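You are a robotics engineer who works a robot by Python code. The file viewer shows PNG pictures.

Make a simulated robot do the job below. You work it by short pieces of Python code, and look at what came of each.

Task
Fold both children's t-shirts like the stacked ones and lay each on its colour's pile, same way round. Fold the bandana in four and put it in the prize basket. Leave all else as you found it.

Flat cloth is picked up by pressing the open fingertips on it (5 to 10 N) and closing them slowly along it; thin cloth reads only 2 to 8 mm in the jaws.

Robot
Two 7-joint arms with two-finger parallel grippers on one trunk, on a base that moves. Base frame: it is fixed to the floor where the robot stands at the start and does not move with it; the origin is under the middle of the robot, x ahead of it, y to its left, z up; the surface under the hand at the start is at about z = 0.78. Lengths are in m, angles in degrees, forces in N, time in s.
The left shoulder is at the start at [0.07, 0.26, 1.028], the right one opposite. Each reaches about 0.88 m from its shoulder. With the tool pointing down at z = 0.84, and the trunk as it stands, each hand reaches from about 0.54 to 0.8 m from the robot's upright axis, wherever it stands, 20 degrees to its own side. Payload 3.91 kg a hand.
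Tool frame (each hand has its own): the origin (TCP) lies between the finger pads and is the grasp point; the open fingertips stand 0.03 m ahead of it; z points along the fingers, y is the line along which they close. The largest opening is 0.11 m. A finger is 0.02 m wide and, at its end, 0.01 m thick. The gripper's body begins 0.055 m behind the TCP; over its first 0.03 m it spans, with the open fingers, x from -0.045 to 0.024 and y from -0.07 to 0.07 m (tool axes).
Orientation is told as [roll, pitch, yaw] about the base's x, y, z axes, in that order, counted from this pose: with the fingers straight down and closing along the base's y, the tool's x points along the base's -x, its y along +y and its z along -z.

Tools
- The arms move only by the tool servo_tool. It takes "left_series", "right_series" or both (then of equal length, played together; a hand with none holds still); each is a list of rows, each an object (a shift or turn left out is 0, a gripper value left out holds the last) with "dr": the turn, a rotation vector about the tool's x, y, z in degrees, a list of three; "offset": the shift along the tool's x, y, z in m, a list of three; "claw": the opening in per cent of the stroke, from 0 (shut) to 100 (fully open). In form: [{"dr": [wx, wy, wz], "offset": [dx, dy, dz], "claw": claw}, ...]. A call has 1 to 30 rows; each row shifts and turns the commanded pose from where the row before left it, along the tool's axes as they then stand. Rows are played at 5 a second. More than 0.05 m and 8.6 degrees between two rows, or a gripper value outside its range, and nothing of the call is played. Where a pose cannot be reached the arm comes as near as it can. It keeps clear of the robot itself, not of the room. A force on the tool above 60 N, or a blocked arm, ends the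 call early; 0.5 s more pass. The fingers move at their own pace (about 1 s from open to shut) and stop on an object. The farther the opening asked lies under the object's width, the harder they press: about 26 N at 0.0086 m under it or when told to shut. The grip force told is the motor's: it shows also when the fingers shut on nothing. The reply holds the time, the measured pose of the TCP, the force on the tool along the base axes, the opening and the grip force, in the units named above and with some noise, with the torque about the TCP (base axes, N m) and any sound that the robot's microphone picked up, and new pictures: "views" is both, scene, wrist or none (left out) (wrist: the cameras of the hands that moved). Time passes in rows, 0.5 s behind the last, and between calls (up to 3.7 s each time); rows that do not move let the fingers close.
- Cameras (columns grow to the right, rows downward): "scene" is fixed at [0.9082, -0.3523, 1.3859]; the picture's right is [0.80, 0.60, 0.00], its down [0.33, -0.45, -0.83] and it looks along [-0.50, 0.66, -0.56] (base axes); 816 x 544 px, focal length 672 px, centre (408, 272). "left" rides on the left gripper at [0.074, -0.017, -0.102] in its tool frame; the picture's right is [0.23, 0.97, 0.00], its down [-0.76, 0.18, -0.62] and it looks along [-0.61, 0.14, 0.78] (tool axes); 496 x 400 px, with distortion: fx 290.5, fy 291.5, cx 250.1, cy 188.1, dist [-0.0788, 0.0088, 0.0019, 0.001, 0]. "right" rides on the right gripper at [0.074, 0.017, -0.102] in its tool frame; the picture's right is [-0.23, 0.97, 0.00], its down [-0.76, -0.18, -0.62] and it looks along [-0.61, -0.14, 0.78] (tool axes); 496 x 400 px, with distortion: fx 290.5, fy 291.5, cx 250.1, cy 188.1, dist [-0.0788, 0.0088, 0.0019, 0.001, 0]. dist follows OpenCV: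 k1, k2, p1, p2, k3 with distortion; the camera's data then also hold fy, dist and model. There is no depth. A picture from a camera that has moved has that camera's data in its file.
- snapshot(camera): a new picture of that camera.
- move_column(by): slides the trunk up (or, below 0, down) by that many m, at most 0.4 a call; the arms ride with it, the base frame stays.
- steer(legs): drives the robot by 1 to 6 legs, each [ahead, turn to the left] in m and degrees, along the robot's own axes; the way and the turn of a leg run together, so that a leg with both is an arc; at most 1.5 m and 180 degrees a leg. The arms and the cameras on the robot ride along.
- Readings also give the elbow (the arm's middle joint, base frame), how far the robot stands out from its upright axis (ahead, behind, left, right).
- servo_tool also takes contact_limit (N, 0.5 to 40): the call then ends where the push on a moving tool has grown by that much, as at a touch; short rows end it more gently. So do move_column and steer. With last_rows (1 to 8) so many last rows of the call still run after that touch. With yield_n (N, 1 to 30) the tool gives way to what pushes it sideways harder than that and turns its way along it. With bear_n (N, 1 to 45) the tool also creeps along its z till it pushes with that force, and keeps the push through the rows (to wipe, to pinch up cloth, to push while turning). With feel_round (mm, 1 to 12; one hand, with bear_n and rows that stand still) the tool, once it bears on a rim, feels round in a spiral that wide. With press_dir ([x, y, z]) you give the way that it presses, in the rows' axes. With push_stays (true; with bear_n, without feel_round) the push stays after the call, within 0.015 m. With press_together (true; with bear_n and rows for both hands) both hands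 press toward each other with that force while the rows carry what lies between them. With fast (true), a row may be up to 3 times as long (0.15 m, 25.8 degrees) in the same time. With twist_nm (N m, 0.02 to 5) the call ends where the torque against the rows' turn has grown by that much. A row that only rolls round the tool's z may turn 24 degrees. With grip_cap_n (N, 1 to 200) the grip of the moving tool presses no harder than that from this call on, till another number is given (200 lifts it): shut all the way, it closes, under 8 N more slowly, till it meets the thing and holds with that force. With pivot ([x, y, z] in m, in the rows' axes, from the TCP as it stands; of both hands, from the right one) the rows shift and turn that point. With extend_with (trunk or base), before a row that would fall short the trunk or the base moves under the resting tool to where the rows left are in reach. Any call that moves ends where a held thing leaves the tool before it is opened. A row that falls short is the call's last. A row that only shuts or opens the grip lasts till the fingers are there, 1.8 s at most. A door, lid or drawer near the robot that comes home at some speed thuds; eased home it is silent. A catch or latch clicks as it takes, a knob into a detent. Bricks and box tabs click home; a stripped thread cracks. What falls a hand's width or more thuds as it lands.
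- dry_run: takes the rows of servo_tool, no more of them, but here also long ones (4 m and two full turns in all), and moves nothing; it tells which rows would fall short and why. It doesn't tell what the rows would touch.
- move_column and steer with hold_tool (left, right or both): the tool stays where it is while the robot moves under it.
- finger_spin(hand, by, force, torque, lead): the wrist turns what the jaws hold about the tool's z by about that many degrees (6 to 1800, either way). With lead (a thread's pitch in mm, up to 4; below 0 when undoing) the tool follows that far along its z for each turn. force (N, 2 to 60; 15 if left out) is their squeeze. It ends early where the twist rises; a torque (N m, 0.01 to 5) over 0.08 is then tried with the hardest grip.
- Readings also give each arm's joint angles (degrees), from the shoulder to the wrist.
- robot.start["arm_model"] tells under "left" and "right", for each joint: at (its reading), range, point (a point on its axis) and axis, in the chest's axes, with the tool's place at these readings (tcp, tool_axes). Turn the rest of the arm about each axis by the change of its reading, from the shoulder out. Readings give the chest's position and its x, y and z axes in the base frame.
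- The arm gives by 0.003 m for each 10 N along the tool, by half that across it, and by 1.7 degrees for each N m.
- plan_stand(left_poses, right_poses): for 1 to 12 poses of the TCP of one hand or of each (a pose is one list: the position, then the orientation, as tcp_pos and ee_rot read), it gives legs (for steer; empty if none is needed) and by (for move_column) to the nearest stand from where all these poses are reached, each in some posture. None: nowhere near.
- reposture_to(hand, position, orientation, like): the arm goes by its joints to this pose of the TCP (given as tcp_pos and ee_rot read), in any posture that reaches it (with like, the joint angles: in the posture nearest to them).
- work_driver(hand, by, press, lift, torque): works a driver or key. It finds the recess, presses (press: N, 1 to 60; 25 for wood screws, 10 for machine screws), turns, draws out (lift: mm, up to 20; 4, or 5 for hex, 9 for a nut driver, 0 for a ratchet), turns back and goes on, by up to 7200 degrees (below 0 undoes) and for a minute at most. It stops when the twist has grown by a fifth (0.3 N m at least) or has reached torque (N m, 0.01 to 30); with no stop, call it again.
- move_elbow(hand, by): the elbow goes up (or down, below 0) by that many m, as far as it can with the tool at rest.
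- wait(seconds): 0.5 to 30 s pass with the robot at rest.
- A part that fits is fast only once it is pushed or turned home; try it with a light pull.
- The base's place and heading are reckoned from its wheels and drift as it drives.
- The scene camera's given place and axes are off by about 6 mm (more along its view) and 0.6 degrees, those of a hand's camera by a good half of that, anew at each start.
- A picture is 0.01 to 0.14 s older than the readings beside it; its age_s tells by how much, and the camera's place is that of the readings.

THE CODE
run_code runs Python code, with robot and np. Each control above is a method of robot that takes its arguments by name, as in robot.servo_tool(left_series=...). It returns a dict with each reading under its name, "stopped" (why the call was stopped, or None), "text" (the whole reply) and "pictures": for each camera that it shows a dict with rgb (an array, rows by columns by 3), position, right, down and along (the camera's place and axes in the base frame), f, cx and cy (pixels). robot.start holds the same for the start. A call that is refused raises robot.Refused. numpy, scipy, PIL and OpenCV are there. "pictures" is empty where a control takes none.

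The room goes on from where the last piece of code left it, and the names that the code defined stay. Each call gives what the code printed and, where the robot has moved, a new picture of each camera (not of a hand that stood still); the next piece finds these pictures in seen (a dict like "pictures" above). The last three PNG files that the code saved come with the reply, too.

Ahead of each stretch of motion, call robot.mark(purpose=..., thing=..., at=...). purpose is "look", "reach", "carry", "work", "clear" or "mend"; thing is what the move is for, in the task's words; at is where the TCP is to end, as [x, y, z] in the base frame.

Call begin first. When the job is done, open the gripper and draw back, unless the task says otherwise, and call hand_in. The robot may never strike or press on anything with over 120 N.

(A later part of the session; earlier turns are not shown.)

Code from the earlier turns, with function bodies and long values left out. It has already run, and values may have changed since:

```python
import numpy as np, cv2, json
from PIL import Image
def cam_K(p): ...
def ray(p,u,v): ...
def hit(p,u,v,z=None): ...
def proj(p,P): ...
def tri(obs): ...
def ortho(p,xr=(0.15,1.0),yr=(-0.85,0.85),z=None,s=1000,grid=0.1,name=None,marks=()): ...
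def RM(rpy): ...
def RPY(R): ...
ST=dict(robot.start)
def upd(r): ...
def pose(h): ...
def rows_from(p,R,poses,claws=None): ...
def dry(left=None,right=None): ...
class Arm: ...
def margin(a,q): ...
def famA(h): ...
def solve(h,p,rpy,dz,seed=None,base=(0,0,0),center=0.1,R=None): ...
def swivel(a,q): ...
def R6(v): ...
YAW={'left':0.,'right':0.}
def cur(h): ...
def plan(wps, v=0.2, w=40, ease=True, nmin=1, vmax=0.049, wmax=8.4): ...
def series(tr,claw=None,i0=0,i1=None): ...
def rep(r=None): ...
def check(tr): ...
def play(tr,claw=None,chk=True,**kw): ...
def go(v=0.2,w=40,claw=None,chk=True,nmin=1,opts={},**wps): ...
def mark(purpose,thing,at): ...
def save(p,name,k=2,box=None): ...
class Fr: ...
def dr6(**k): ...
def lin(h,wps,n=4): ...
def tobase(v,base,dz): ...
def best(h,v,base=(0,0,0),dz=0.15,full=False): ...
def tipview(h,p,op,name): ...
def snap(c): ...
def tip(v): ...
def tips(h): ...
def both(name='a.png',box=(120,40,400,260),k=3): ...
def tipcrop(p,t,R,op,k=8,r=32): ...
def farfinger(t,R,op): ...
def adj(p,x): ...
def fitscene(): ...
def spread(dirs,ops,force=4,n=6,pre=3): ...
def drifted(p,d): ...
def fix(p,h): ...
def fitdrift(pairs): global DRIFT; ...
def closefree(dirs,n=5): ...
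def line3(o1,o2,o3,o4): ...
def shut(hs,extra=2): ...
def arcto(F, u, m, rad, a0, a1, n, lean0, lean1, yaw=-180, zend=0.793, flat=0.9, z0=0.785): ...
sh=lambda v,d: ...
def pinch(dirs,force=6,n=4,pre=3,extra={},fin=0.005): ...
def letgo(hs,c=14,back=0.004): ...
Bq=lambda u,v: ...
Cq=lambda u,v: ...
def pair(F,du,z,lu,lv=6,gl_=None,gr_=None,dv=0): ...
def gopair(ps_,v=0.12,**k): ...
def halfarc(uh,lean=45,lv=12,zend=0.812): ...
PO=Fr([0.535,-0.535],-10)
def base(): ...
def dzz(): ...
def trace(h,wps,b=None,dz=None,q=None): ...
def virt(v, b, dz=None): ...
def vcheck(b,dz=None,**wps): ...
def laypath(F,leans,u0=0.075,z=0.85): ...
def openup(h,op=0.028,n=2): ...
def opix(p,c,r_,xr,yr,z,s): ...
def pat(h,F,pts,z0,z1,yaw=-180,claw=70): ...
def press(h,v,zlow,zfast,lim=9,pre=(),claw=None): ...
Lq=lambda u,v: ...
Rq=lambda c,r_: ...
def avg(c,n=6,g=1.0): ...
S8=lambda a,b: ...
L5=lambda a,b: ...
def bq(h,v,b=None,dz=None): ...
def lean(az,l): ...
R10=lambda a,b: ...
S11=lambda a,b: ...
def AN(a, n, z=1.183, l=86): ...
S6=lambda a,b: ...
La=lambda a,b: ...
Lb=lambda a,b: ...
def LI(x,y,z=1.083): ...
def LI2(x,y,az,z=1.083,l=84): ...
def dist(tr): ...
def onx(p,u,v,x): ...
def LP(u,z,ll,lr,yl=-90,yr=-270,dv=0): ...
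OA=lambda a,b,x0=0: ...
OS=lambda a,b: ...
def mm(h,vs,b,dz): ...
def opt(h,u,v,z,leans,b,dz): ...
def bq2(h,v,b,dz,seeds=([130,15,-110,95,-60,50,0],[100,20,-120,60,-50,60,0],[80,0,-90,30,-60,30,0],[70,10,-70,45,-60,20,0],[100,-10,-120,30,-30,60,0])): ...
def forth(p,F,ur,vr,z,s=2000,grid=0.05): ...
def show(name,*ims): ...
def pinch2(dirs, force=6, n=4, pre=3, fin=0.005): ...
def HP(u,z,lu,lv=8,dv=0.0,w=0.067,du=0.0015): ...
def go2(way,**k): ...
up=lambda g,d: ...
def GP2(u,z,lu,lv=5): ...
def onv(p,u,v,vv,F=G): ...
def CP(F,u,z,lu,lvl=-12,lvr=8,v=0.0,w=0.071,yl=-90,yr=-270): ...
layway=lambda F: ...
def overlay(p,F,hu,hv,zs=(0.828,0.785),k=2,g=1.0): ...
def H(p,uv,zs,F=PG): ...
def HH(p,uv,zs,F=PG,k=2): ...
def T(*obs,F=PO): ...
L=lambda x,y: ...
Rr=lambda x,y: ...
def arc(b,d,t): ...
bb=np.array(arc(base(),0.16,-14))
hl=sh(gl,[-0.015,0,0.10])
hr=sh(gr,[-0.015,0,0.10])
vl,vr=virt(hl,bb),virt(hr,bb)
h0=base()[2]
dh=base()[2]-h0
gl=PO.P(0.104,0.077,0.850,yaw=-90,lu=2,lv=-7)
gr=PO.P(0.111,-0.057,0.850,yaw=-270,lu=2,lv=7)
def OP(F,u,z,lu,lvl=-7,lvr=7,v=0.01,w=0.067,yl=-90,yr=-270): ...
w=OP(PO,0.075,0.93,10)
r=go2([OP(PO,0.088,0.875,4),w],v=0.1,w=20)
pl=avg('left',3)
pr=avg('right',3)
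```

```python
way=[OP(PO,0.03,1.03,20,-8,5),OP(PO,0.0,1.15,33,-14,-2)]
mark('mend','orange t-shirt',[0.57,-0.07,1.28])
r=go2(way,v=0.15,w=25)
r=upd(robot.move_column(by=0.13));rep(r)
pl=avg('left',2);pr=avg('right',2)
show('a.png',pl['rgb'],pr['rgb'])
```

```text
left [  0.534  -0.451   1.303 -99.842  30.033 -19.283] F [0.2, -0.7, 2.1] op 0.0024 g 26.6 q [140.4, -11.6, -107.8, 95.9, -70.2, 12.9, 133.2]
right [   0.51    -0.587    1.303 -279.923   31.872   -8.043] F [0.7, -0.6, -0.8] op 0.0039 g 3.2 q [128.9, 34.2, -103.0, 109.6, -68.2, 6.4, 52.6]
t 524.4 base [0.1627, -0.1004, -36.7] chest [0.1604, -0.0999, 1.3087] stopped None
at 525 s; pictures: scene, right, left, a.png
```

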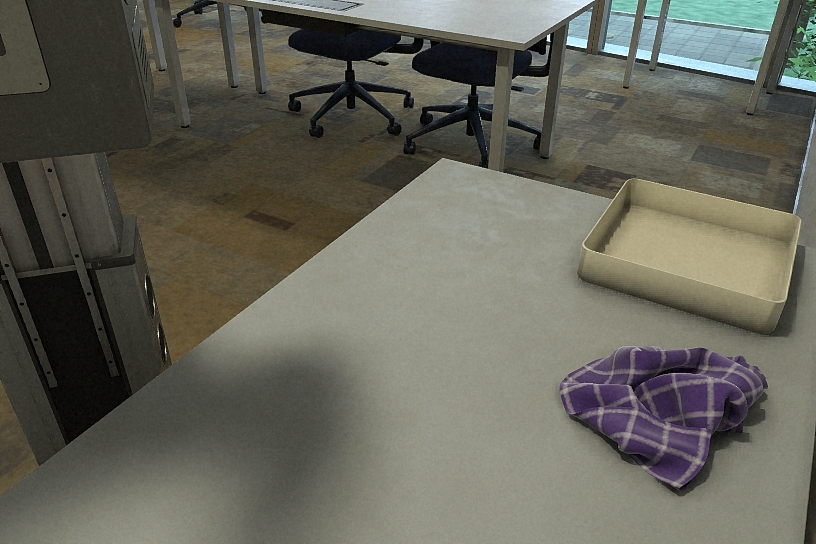

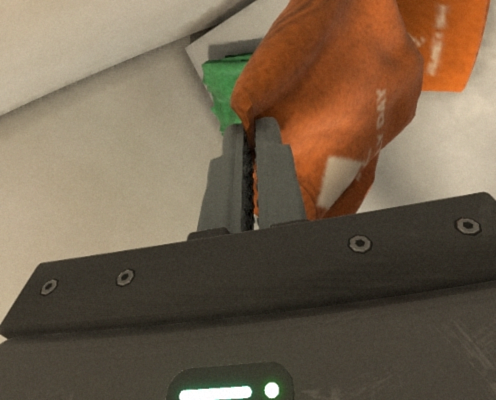

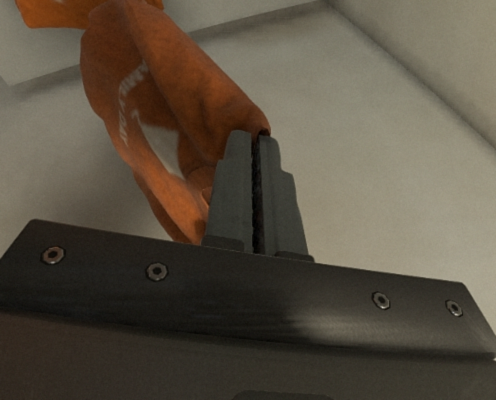

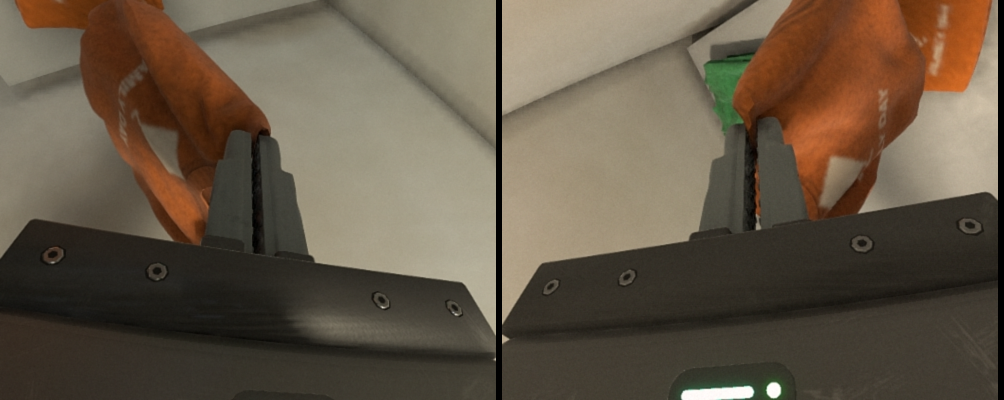

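```python
h0=base()[2]
r=upd(robot.steer(legs=[[-0.165,32.5]]));dh=base()[2]-h0;YAW['left']+=dh;YAW['right']+=dh
print(base())
G2=Fr([0.345,-0.06],-3)
def SP(u,z,lu,lv=10,w=0.069,v=0): return OP(G2,u,z,lu,-lv,lv,v=v,w=w)
lay=[SP(0.47,1.245,46,12),SP(0.43,1.19,43,12),SP(0.33,1.10,34,12),SP(0.20,0.975,26,12),SP(0.085,0.865,22,12),SP(0.032,0.814,20,12),SP(0.005,0.795,20,12)]
print(check(plan({'left':[w[0] for w in lay],'right':[w[1] for w in lay]})))
r=go2([SP(0.47,1.27,46,12)],v=0.17,w=30);rep(r)
ps=avg('scene',2);pl=avg('left',2);pr=avg('right',2)
show('a.png',pl['rgb'],pr['rgb'])
```

```text
[0.0085, -0.0421, -3.7]
every row is in reach
left [  0.797  -0.01    1.29  -92.992  45.219 -14.338] F [0.5, 0.2, 3.4] op 0.0024 g 26.4 q [120.9, 5.4, -126.3, 63.0, -40.4, 6.2, 69.1]
right [   0.789   -0.159    1.29  -272.819   46.537    9.687] F [0.5, -0.2, -1.1] op 0.0041 g 3.3 q [113.1, 6.0, -106.3, 56.3, -53.0, -2.2, 54.3]
t 531.5 base [0.0085, -0.0421, -3.6] chest [0.0073, -0.0433, 1.3089] stopped None
  > left joints allow a turn about the tool's z of: [250.0, -310.0]
  > right joints allow a turn about the tool's z of: [300.0, -250.0]
at 535 s; pictures: scene, right, left, a.png
```

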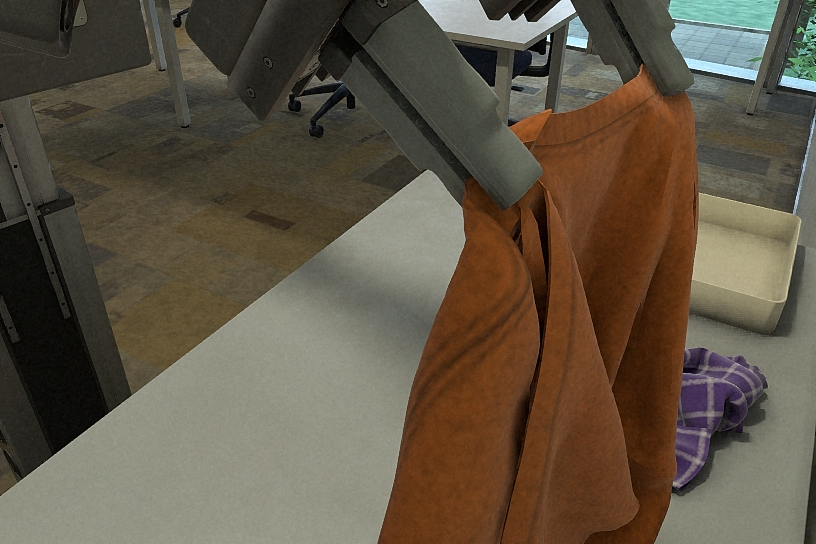

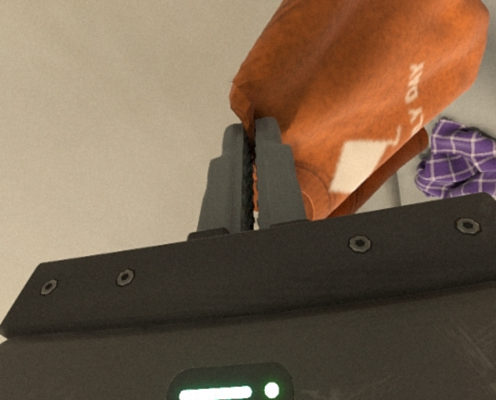

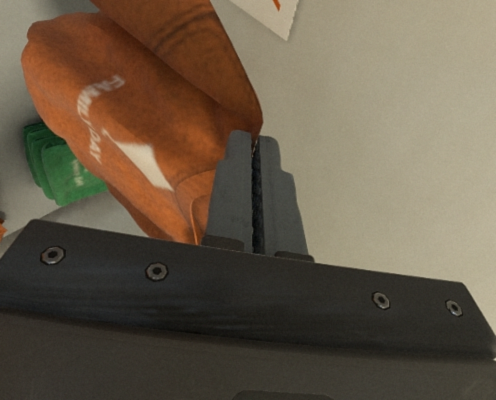

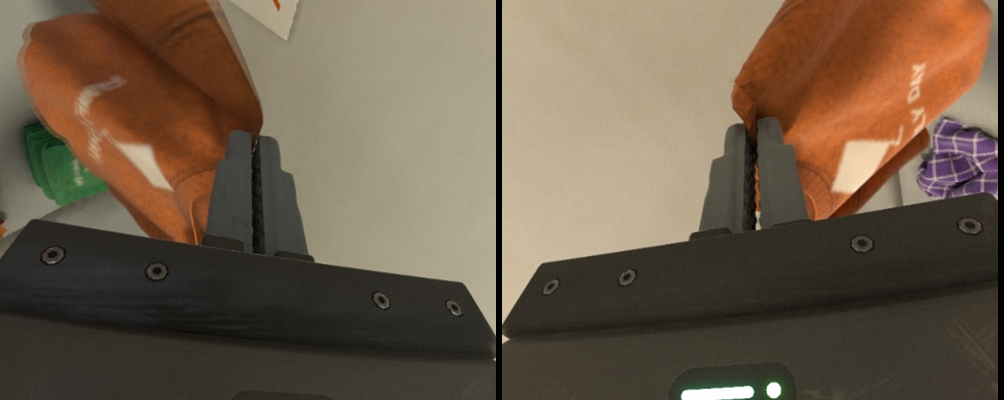

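```python
lay=[SP(0.47,1.235,46,12,0.072),SP(0.43,1.18,43,12,0.074),SP(0.33,1.085,34,12,0.074),SP(0.20,0.97,26,12,0.074),SP(0.10,0.875,22,12,0.074)]
mark('mend','orange t-shirt',SP(0.005,0.795,20,12)[1])
r=go2(lay,v=0.16,w=25);rep(r)
ps=avg('scene',2);pl=avg('left',2);pr=avg('right',2)
show('a.png',forth(pl,G2,(-0.05,0.55),(-0.25,0.25),0.79,s=1400),forth(pr,G2,(-0.05,0.55),(-0.25,0.25),0.79,s=1400))
```

```text
left [  0.438   0.016   0.901 -93.005  21.487 -13.455] F [0.4, -0.5, 1.5] op 0.0024 g 25.4 q [85.7, 13.6, -124.8, 120.9, -50.8, -45.4, 98.3]
right [   0.43    -0.142    0.902 -273.094   22.598   10.691] F [1.2, 0.5, -0.5] op 0.0039 g 2.6 q [81.3, 14.2, -117.1, 119.1, -58.2, -45.0, 96.6]
t 539.4 base [0.0085, -0.0421, -3.6] chest [0.0078, -0.0431, 1.3087] stopped None
  > left joints allow a turn about the tool's z of: [270.0, -80.0]
  > right joints allow a turn about the tool's z of: [80.0, -270.0]
at 540 s; pictures: scene, right, left, a.png
```

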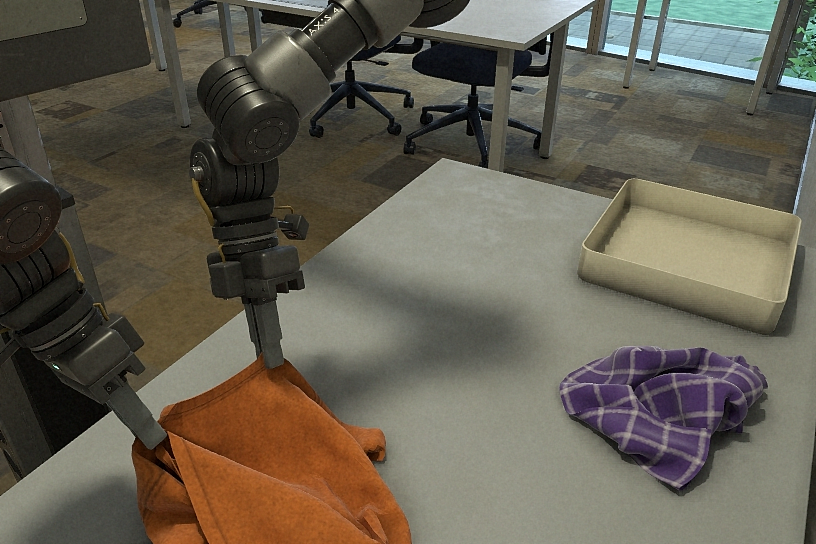

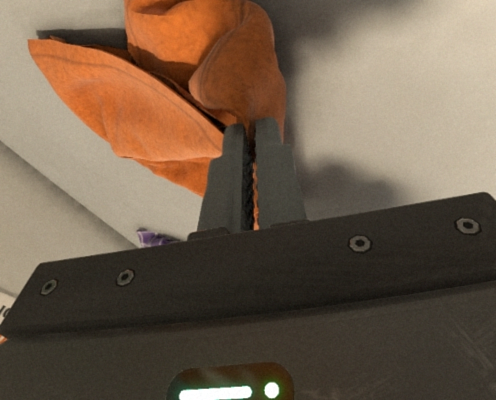

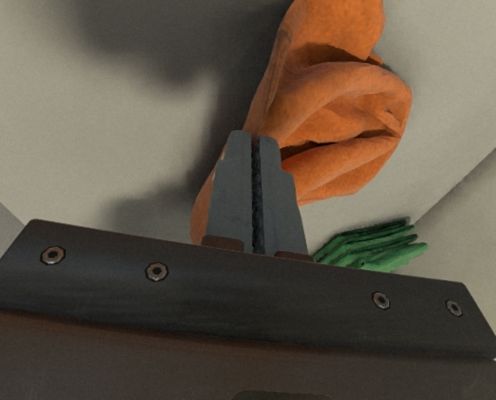

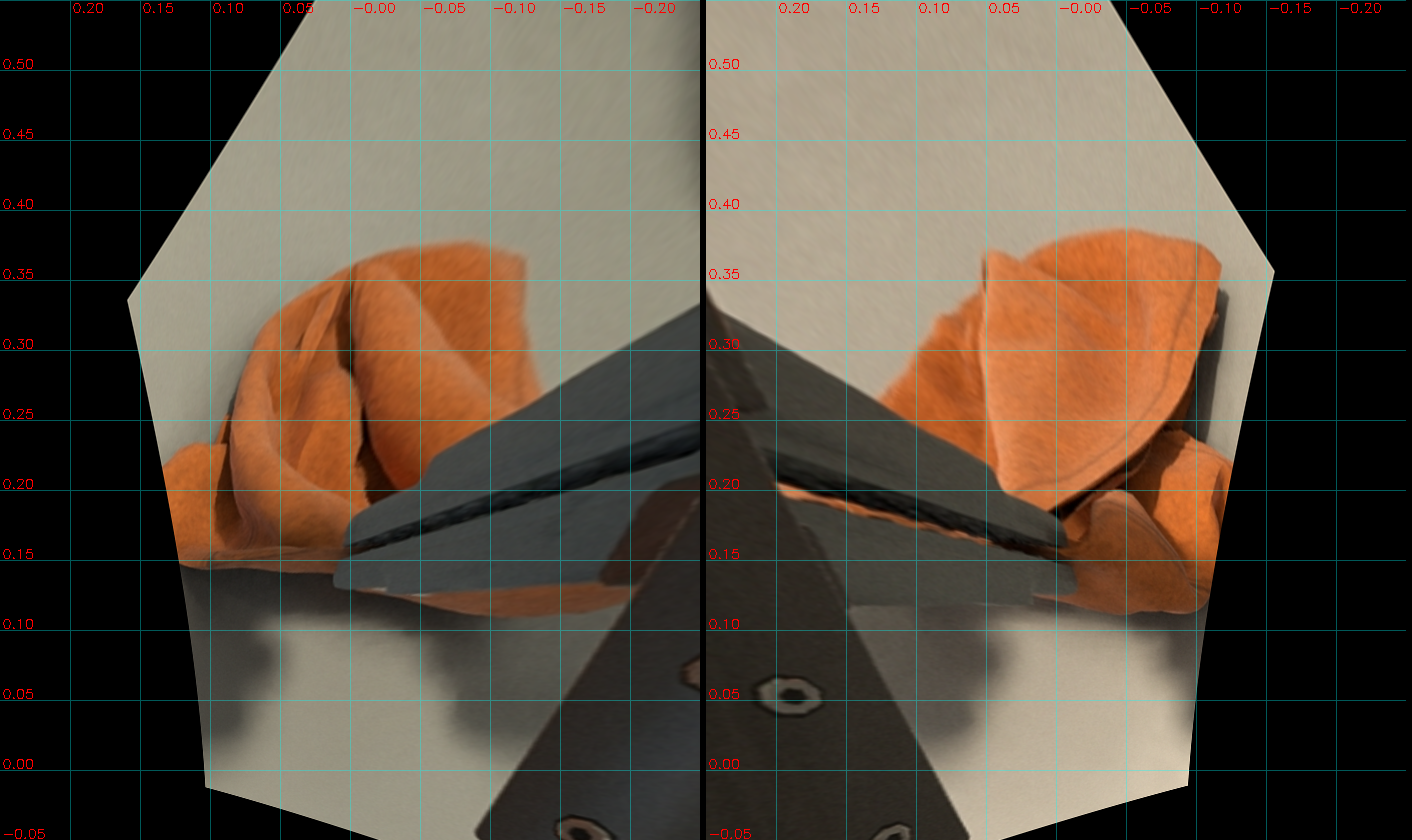

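```python
way=[SP(0.07,0.835,20,10,0.072,v=0.05),SP(0.045,0.80,20,8,0.07,v=0.09)]
mark('mend','orange t-shirt',way[-1][1])
r=go2(way,v=0.1,w=25)
r=letgo(['left','right'],c=18)
a,b_=cur('left'),cur('right')
r=go(v=0.14,left=[sh(a,-0.03*R6(a)[:,2]),G2.P(0.10,0.19,0.93,yaw=-90,lu=15,lv=-8),G2.P(0.20,0.17,1.0,yaw=-90,lu=15,lv=-5)],right=[sh(b_,-0.03*R6(b_)[:,2]),G2.P(0.02,-0.02,0.90,yaw=-270,lu=15,lv=8),G2.P(0.03,-0.06,0.95,yaw=-270,lu=15,lv=8)]);rep(r)
ps=avg('scene',4);pl=avg('left',3);pr=avg('right',3)
show('a.png',forth(pl,G2,(-0.05,0.45),(-0.2,0.3),0.795,s=1400),forth(pr,G2,(-0.05,0.45),(-0.2,0.3),0.795,s=1400))
save(ps,'b.png',3,(100,300,520,544))
```

```text
left [  0.554   0.098   1.    -93.189  14.479  -5.567] F [0.2, -0.1, 0.8] op 0.0194 g 0.1 q [98.2, 27.1, -114.2, 108.9, -61.2, -13.3, 80.1]
right [   0.372   -0.12     0.951 -272.822   15.57     6.932] F [1.1, -0.2, -1.1] op 0.0199 g 0.0 q [91.9, 1.8, -118.5, 129.3, -68.1, -32.9, 123.5]
t 545.7 base [0.0085, -0.0421, -3.6] chest [0.0078, -0.0426, 1.3083] stopped None
  > left joints allow a turn about the tool's z of: [260.0, -90.0]
  > right joints allow a turn about the tool's z of: [50.0, -290.0]
at 546 s; pictures: scene, right, left, a.png, b.png
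```

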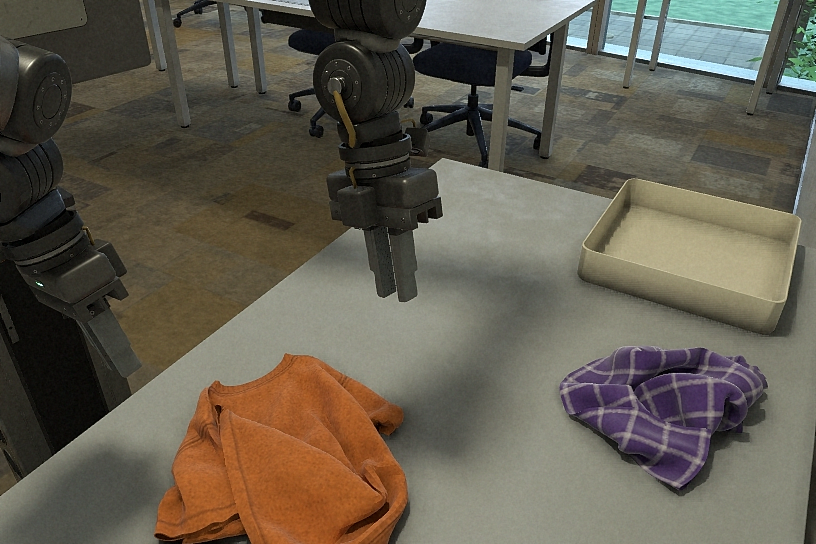

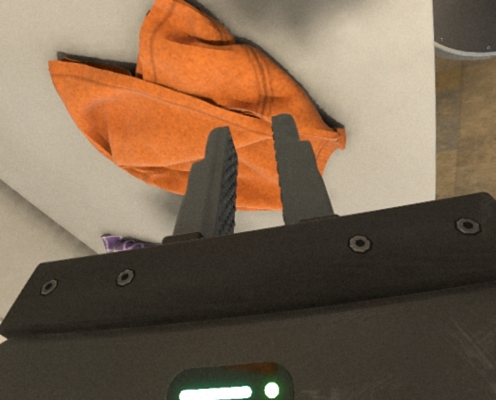

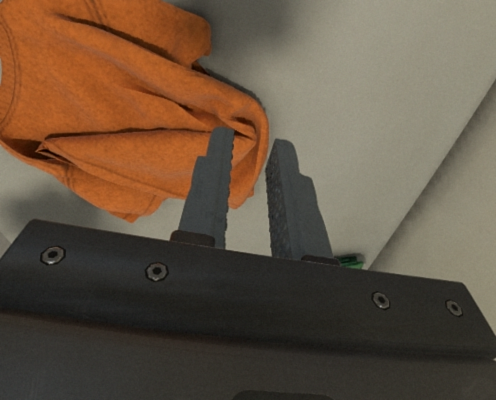

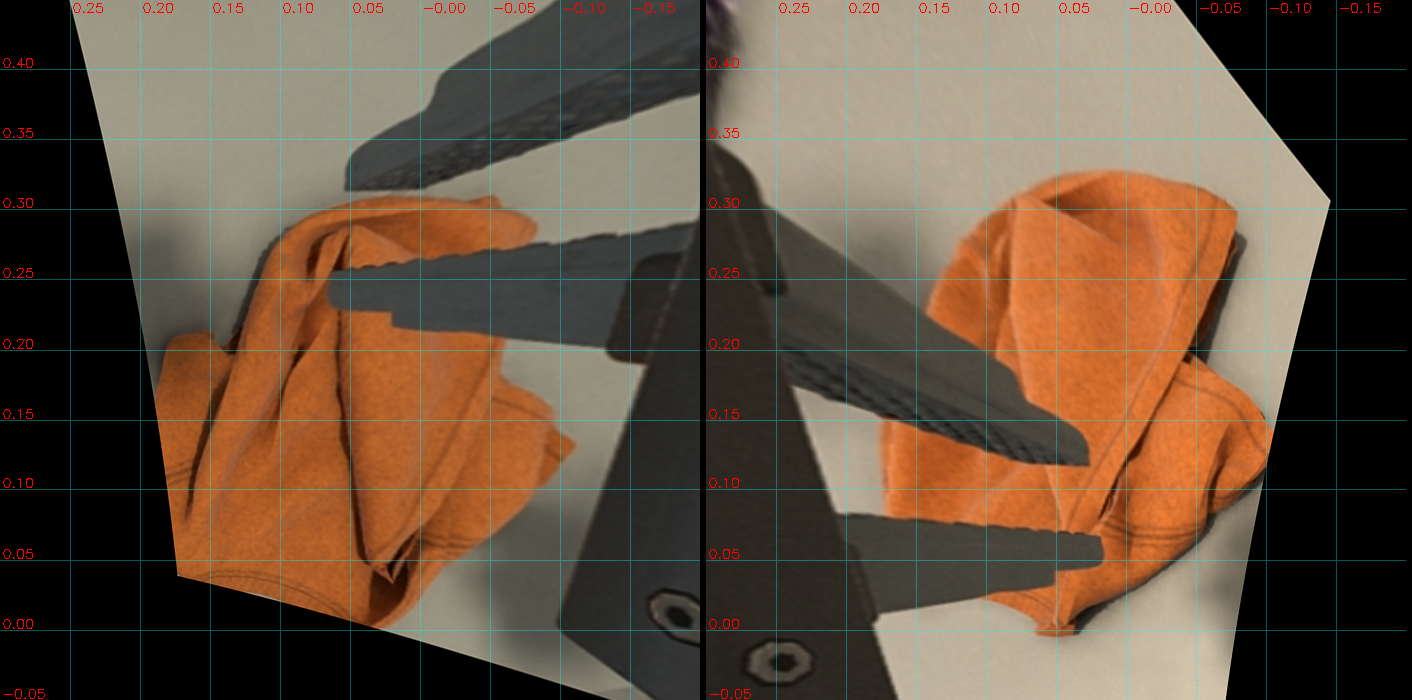

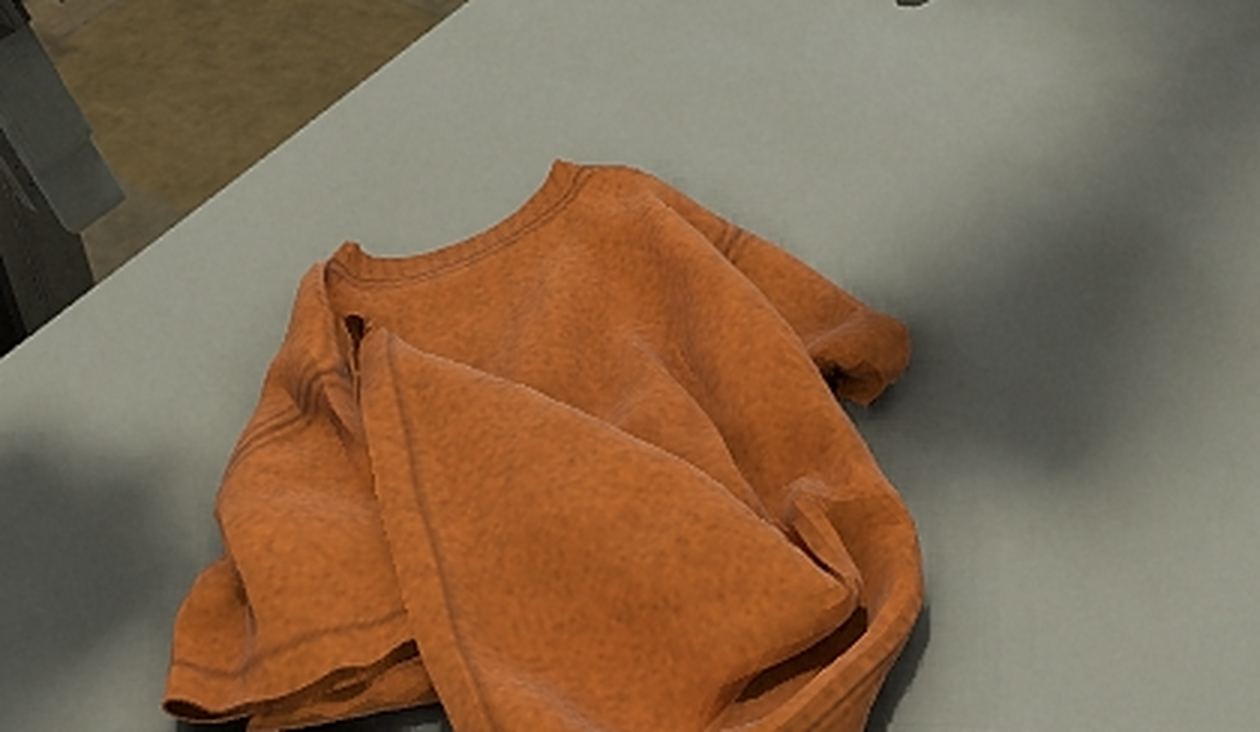

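```python
ps=avg('scene',8);pl=avg('left',8);pr=avg('right',8)
def crop(p,box,k): 
    im=Image.fromarray(p['rgb']).crop(box);return np.array(im.resize((im.width*k,im.height*k),Image.BICUBIC))
show('a.png',crop(ps,(180,370,270,460),9),crop(pl,(10,110,100,200),9))
show('b.png',crop(pr,(30,30,150,130),7),crop(pr,(250,90,360,190),7))
```

```text
at 546 s; pictures: a.png, b.png
```

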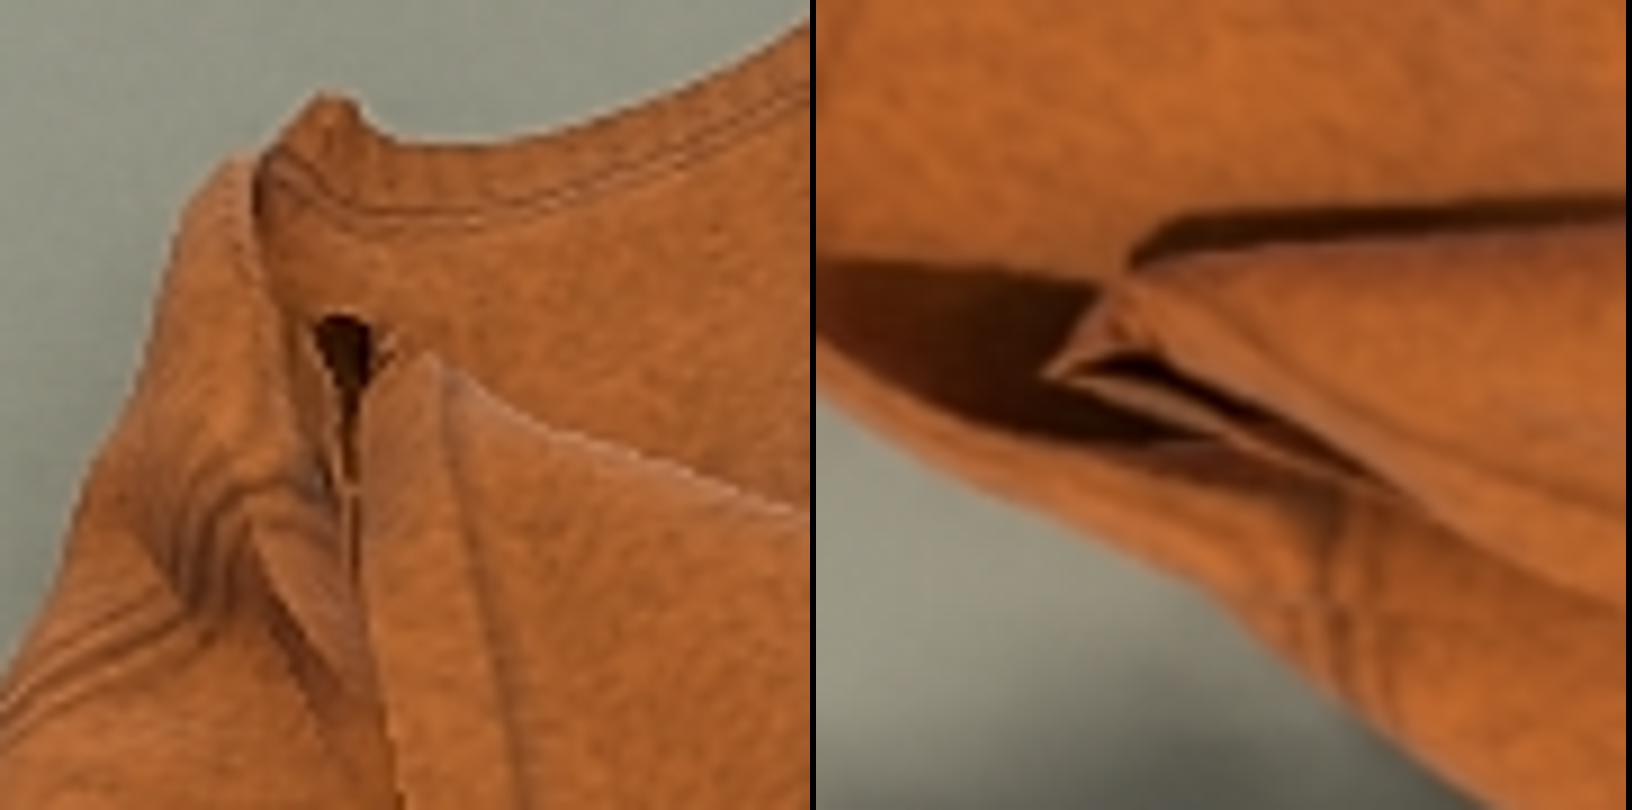

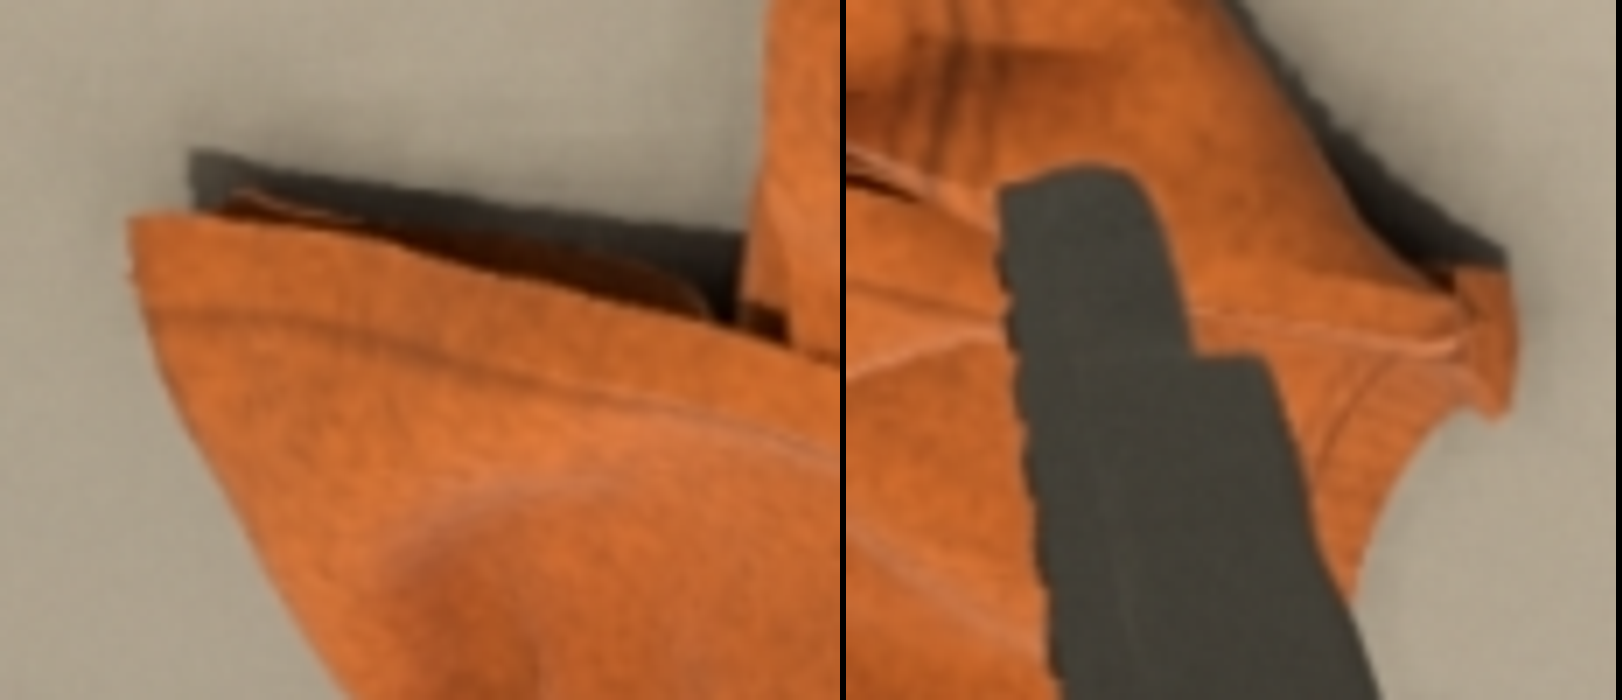

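```python
Sx=lambda x,y:(ps,180+x/9-.5,370+y/9-.5);Lx=lambda x,y:(pl,10+(x-816)/9-.5,110+y/9-.5)
print('stitch end');T(Sx(435,357),Lx(1190,272),F=G2)
print('top hem tip');T(Sx(372,385),Lx(1135,290),F=G2)
print('low tip');T(Sx(315,325),Lx(1042,378),F=G2)
print('collar R');T(Sx(325,95),(pr,250+(1500-846)/7-.5,90+415/7-.5),F=G2)
for z in (0.785,0.795,0.805): print(z,'B',G2.inv(hit(pr,30+128/7-.5,30+215/7-.5,z)).round(3),'B2',G2.inv(hit(pr,30+450/7-.5,30+258/7-.5,z)).round(3),'side',G2.inv(hit(pr,30+200/7-.5,30+460/7-.5,z)).round(3))
save(pl,'a.png',3,(0,0,330,260))
```

```text
stitch end
[0.052 0.036] z 0.796 [0.0013 0.0013]
top hem tip
[0.045 0.03 ] z 0.791 [0.0004 0.0004]
low tip
[0.038 0.026] z 0.802 [0.0015 0.0015]
collar R
[-0.002  0.058] z 0.799 [0.0025 0.0025]
0.785 B [ 0.311 -0.078] B2 [ 0.253 -0.059] side [ 0.334 -0.035]
0.795 B [ 0.299 -0.08 ] B2 [ 0.243 -0.063] side [ 0.321 -0.039]
0.805 B [ 0.286 -0.083] B2 [ 0.232 -0.066] side [ 0.307 -0.043]
at 546 s; pictures: a.png
```

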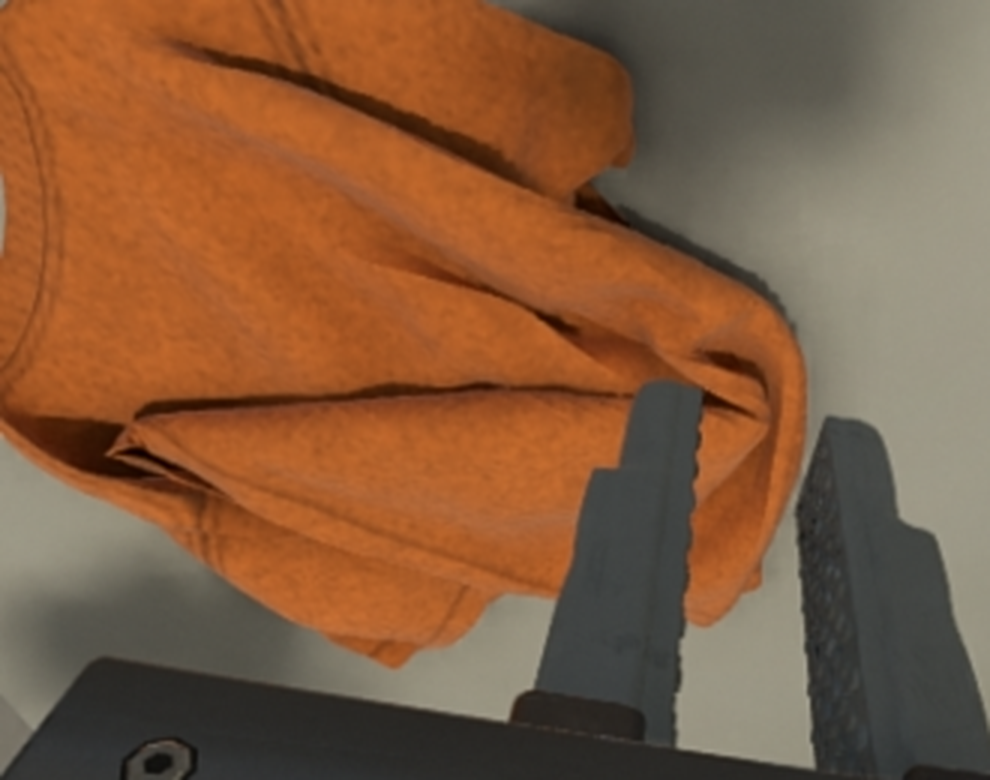

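```python
nB=np.array([0.29,0.957]);eB=np.array([-0.957,0.29]);B=np.array([0.303,-0.079])
cB=B+0.014*eB+0.013*nB
gr=G2.P(cB[0],cB[1],0.789,yaw=-197,lu=15*0.957,lv=-15*0.29)
gl=G2.P(0.052,0.036,0.7985,yaw=-90,lu=20,lv=-6)
up=lambda g,d:tip(sh(g,-d*R6(g)[:,2]))
print(check(plan({'left':[up(gl,0.05),tip(gl)],'right':[up(gr,0.05),tip(gr)]})))
mark('reach','orange t-shirt hem corners',tip(gr))
r=go(v=0.18,w=45,claw={'left':36,'right':26},left=[G2.P(0.08,0.11,0.94,yaw=-90,lu=18,lv=-6),up(gl,0.04)],right=[G2.P(0.22,-0.09,0.93,yaw=-215,lu=15,lv=0),up(gr,0.05)]);rep(r)
pl=avg('left',4);pr=avg('right',4)
show('a.png',forth(pl,G2,(-0.03,0.14),(-0.05,0.12),0.796,s=4000,grid=0.02),forth(pr,G2,(0.21,0.38),(-0.15,0.02),0.79,s=4000,grid=0.02))
```

```text
every row is in reach
left [  0.376  -0.018   0.863 -93.143  19.866  -7.125] F [0.3, 0.0, 1.3] op 0.0394 g 0.0 q [78.0, -1.5, -124.4, 117.8, -70.1, -46.7, 121.1]
right [   0.615   -0.13     0.865 -199.813   13.703   -5.041] F [0.5, -0.2, -0.8] op 0.0289 g 0.2 q [82.2, -5.4, -122.6, 59.2, -57.3, -5.9, -4.6]
t 548.9 base [0.0085, -0.0421, -3.6] chest [0.0079, -0.0432, 1.3088] stopped None
  > left joints allow a turn about the tool's z of: [300.0, -50.0]
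  > right joints allow a turn about the tool's z of: [350.0, -180.0]
at 549 s; pictures: scene, right, left, a.png
```

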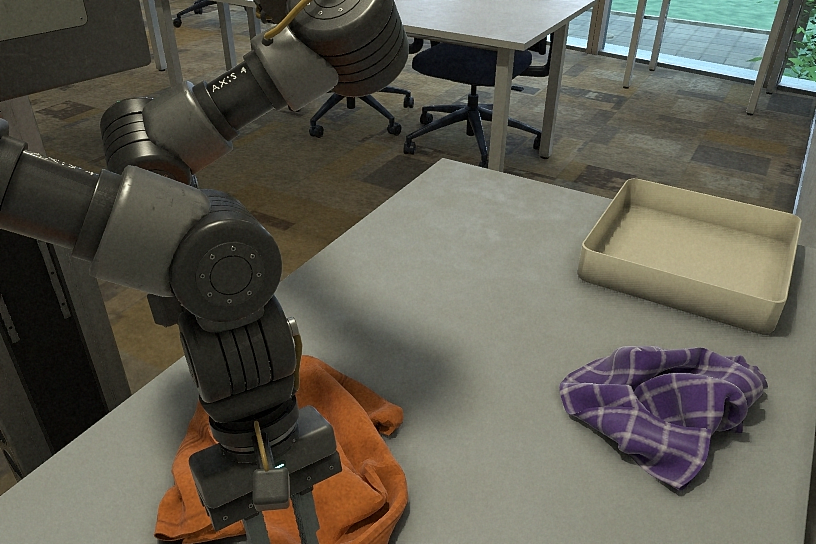

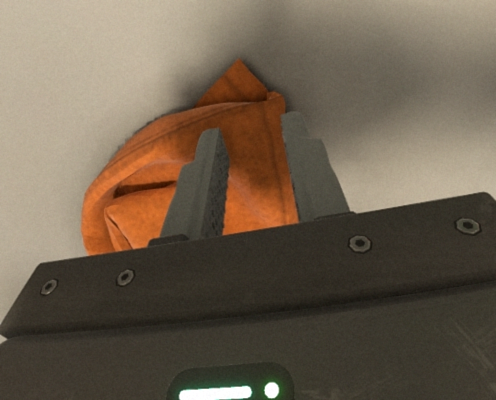

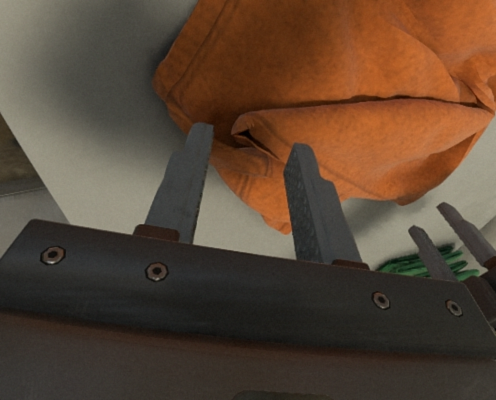

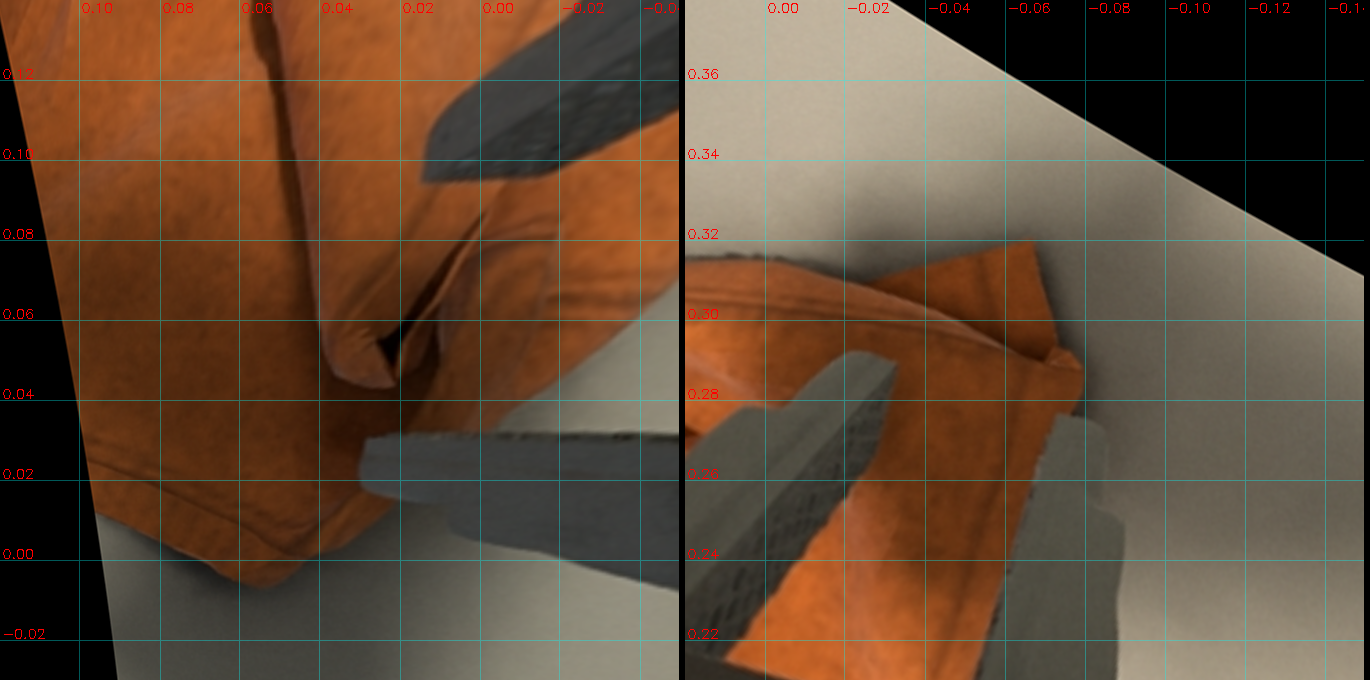

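```python
show('a.png',crop(pl,(200,90,300,190),8),crop(pr,(200,40,320,140),8))
print(G2.inv(pl['position']),pl['position'][2],G2.inv(pr['position']),pr['position'][2])
for z in (0.79,0.795,0.80,0.805,0.81): print(z,G2.inv(hit(pr,283,96,z)).round(3),G2.inv(hit(pl,232,133,z)).round(3))
```

```text
[-0.02106105  0.12940477] 0.9423472399999999 [ 0.31072964 -0.08237805] 0.9840321599999999
0.79 [ 0.286 -0.08 ] [0.047 0.018]
0.795 [ 0.287 -0.08 ] [0.045 0.022]
0.8 [ 0.287 -0.08 ] [0.042 0.025]
0.805 [ 0.288 -0.08 ] [0.04  0.029]
0.81 [ 0.289 -0.081] [0.038 0.033]
at 549 s; pictures: a.png
```

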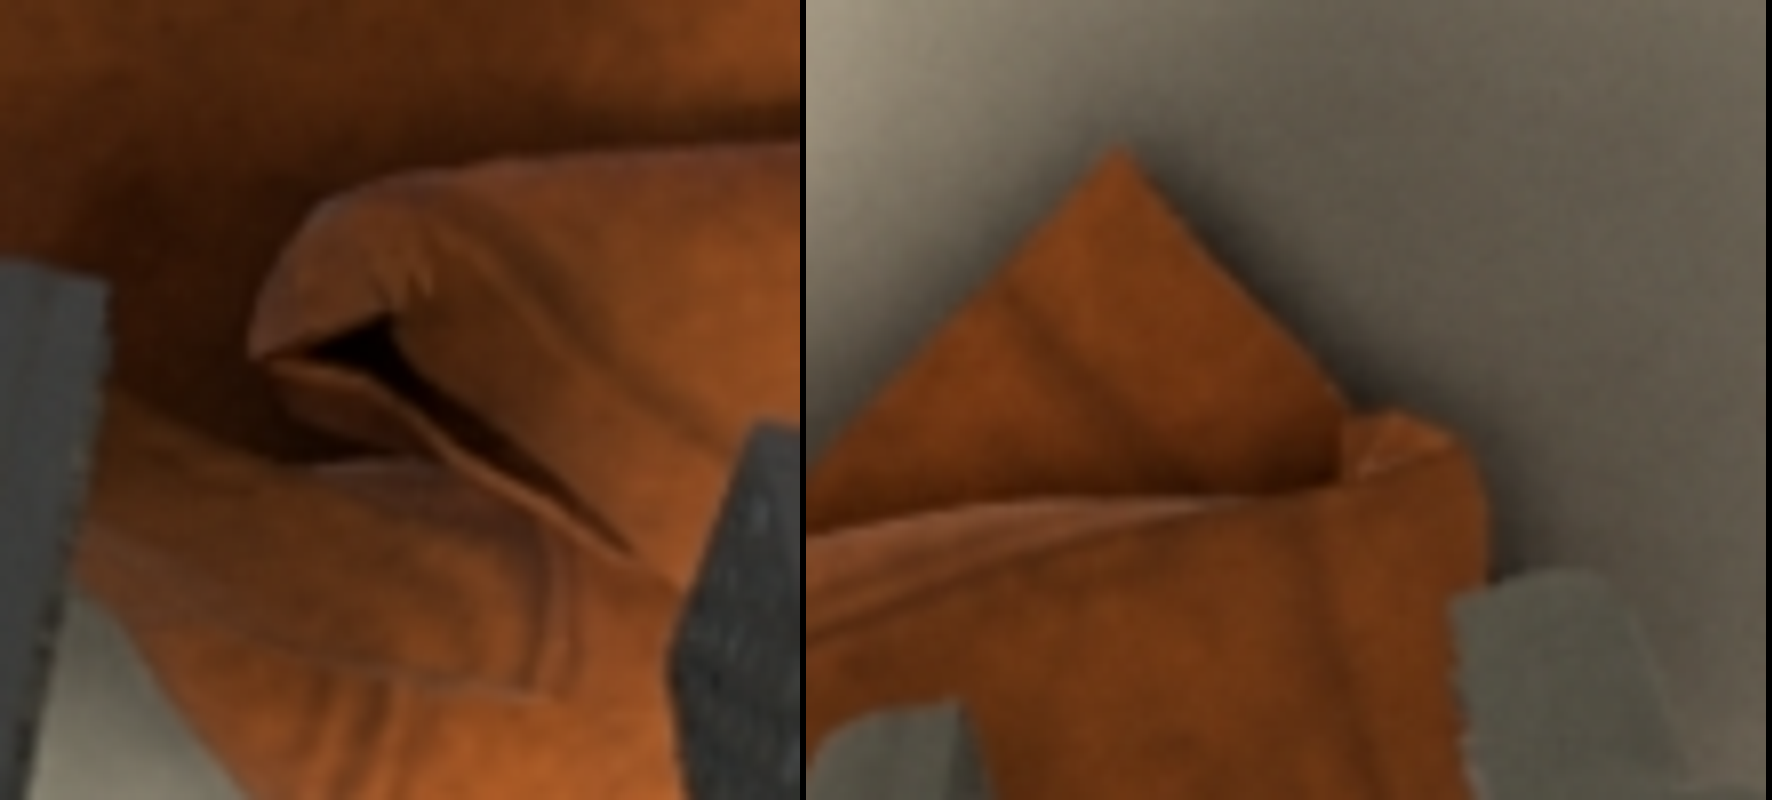

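```python
cB=np.array([0.2775,-0.077])+0.010*nB
gr=G2.P(cB[0],cB[1],0.798,yaw=-197,lu=15*0.957+10*0.29,lv=-15*0.29+10*0.957)
gl=G2.P(0.054,0.033,0.798,yaw=-90,lu=20,lv=-6)
r=go(v=0.07,w=25,left=[up(gl,0.02),tip(gl)],right=[up(gr,0.025),tip(gr)])
print(ST['left_wrist_force'],ST['right_wrist_force'])
p1=snap('left');p2=snap('right')
nw=nB[0]*G2.u+nB[1]*G2.v
r=closefree({'left':G2.u*0.005,'right':nw*0.007},n=4)
mark('mend','orange t-shirt',G2.P(0.3,-0.15,1.2))
r=go(v=0.1,w=25,left=[tip(G2.P(0.075,0.04,0.86,yaw=-95,lu=20,lv=-6))],right=[tip(G2.P(0.28,-0.07,0.86,yaw=-203,lu=18,lv=5))]);rep(r)
pl=avg('left',2);pr=avg('right',2)
show('a.png',crop(p1,(130,30,380,230),3),crop(p2,(130,30,380,230),3))
show('b.png',crop(pl,(100,0,400,230),3),crop(pr,(100,0,400,230),3))
```

```text
[0.0, 0.1, 1.5] [0.6, -0.1, -0.6]
left [  0.412  -0.02    0.889 -98.14   19.649  -7.145] F [0.2, -0.5, 0.9] op 0.0024 g 25.9 q [82.8, 1.8, -121.5, 116.6, -66.8, -41.1, 109.1]
right [   0.612   -0.147    0.889 -205.838   18.574    3.926] F [0.8, 0.3, -0.5] op 0.0022 g 3.6 q [83.7, 6.8, -116.6, 75.6, -50.8, -15.0, 1.1]
t 558.8 base [0.0085, -0.0421, -3.6] chest [0.0081, -0.0429, 1.3086] stopped None
  > left joints allow a turn about the tool's z of: [290.0, -60.0]
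  > right joints allow a turn about the tool's z of: [350.0, -190.0]
at 560 s; pictures: scene, right, left, a.png, b.png
```

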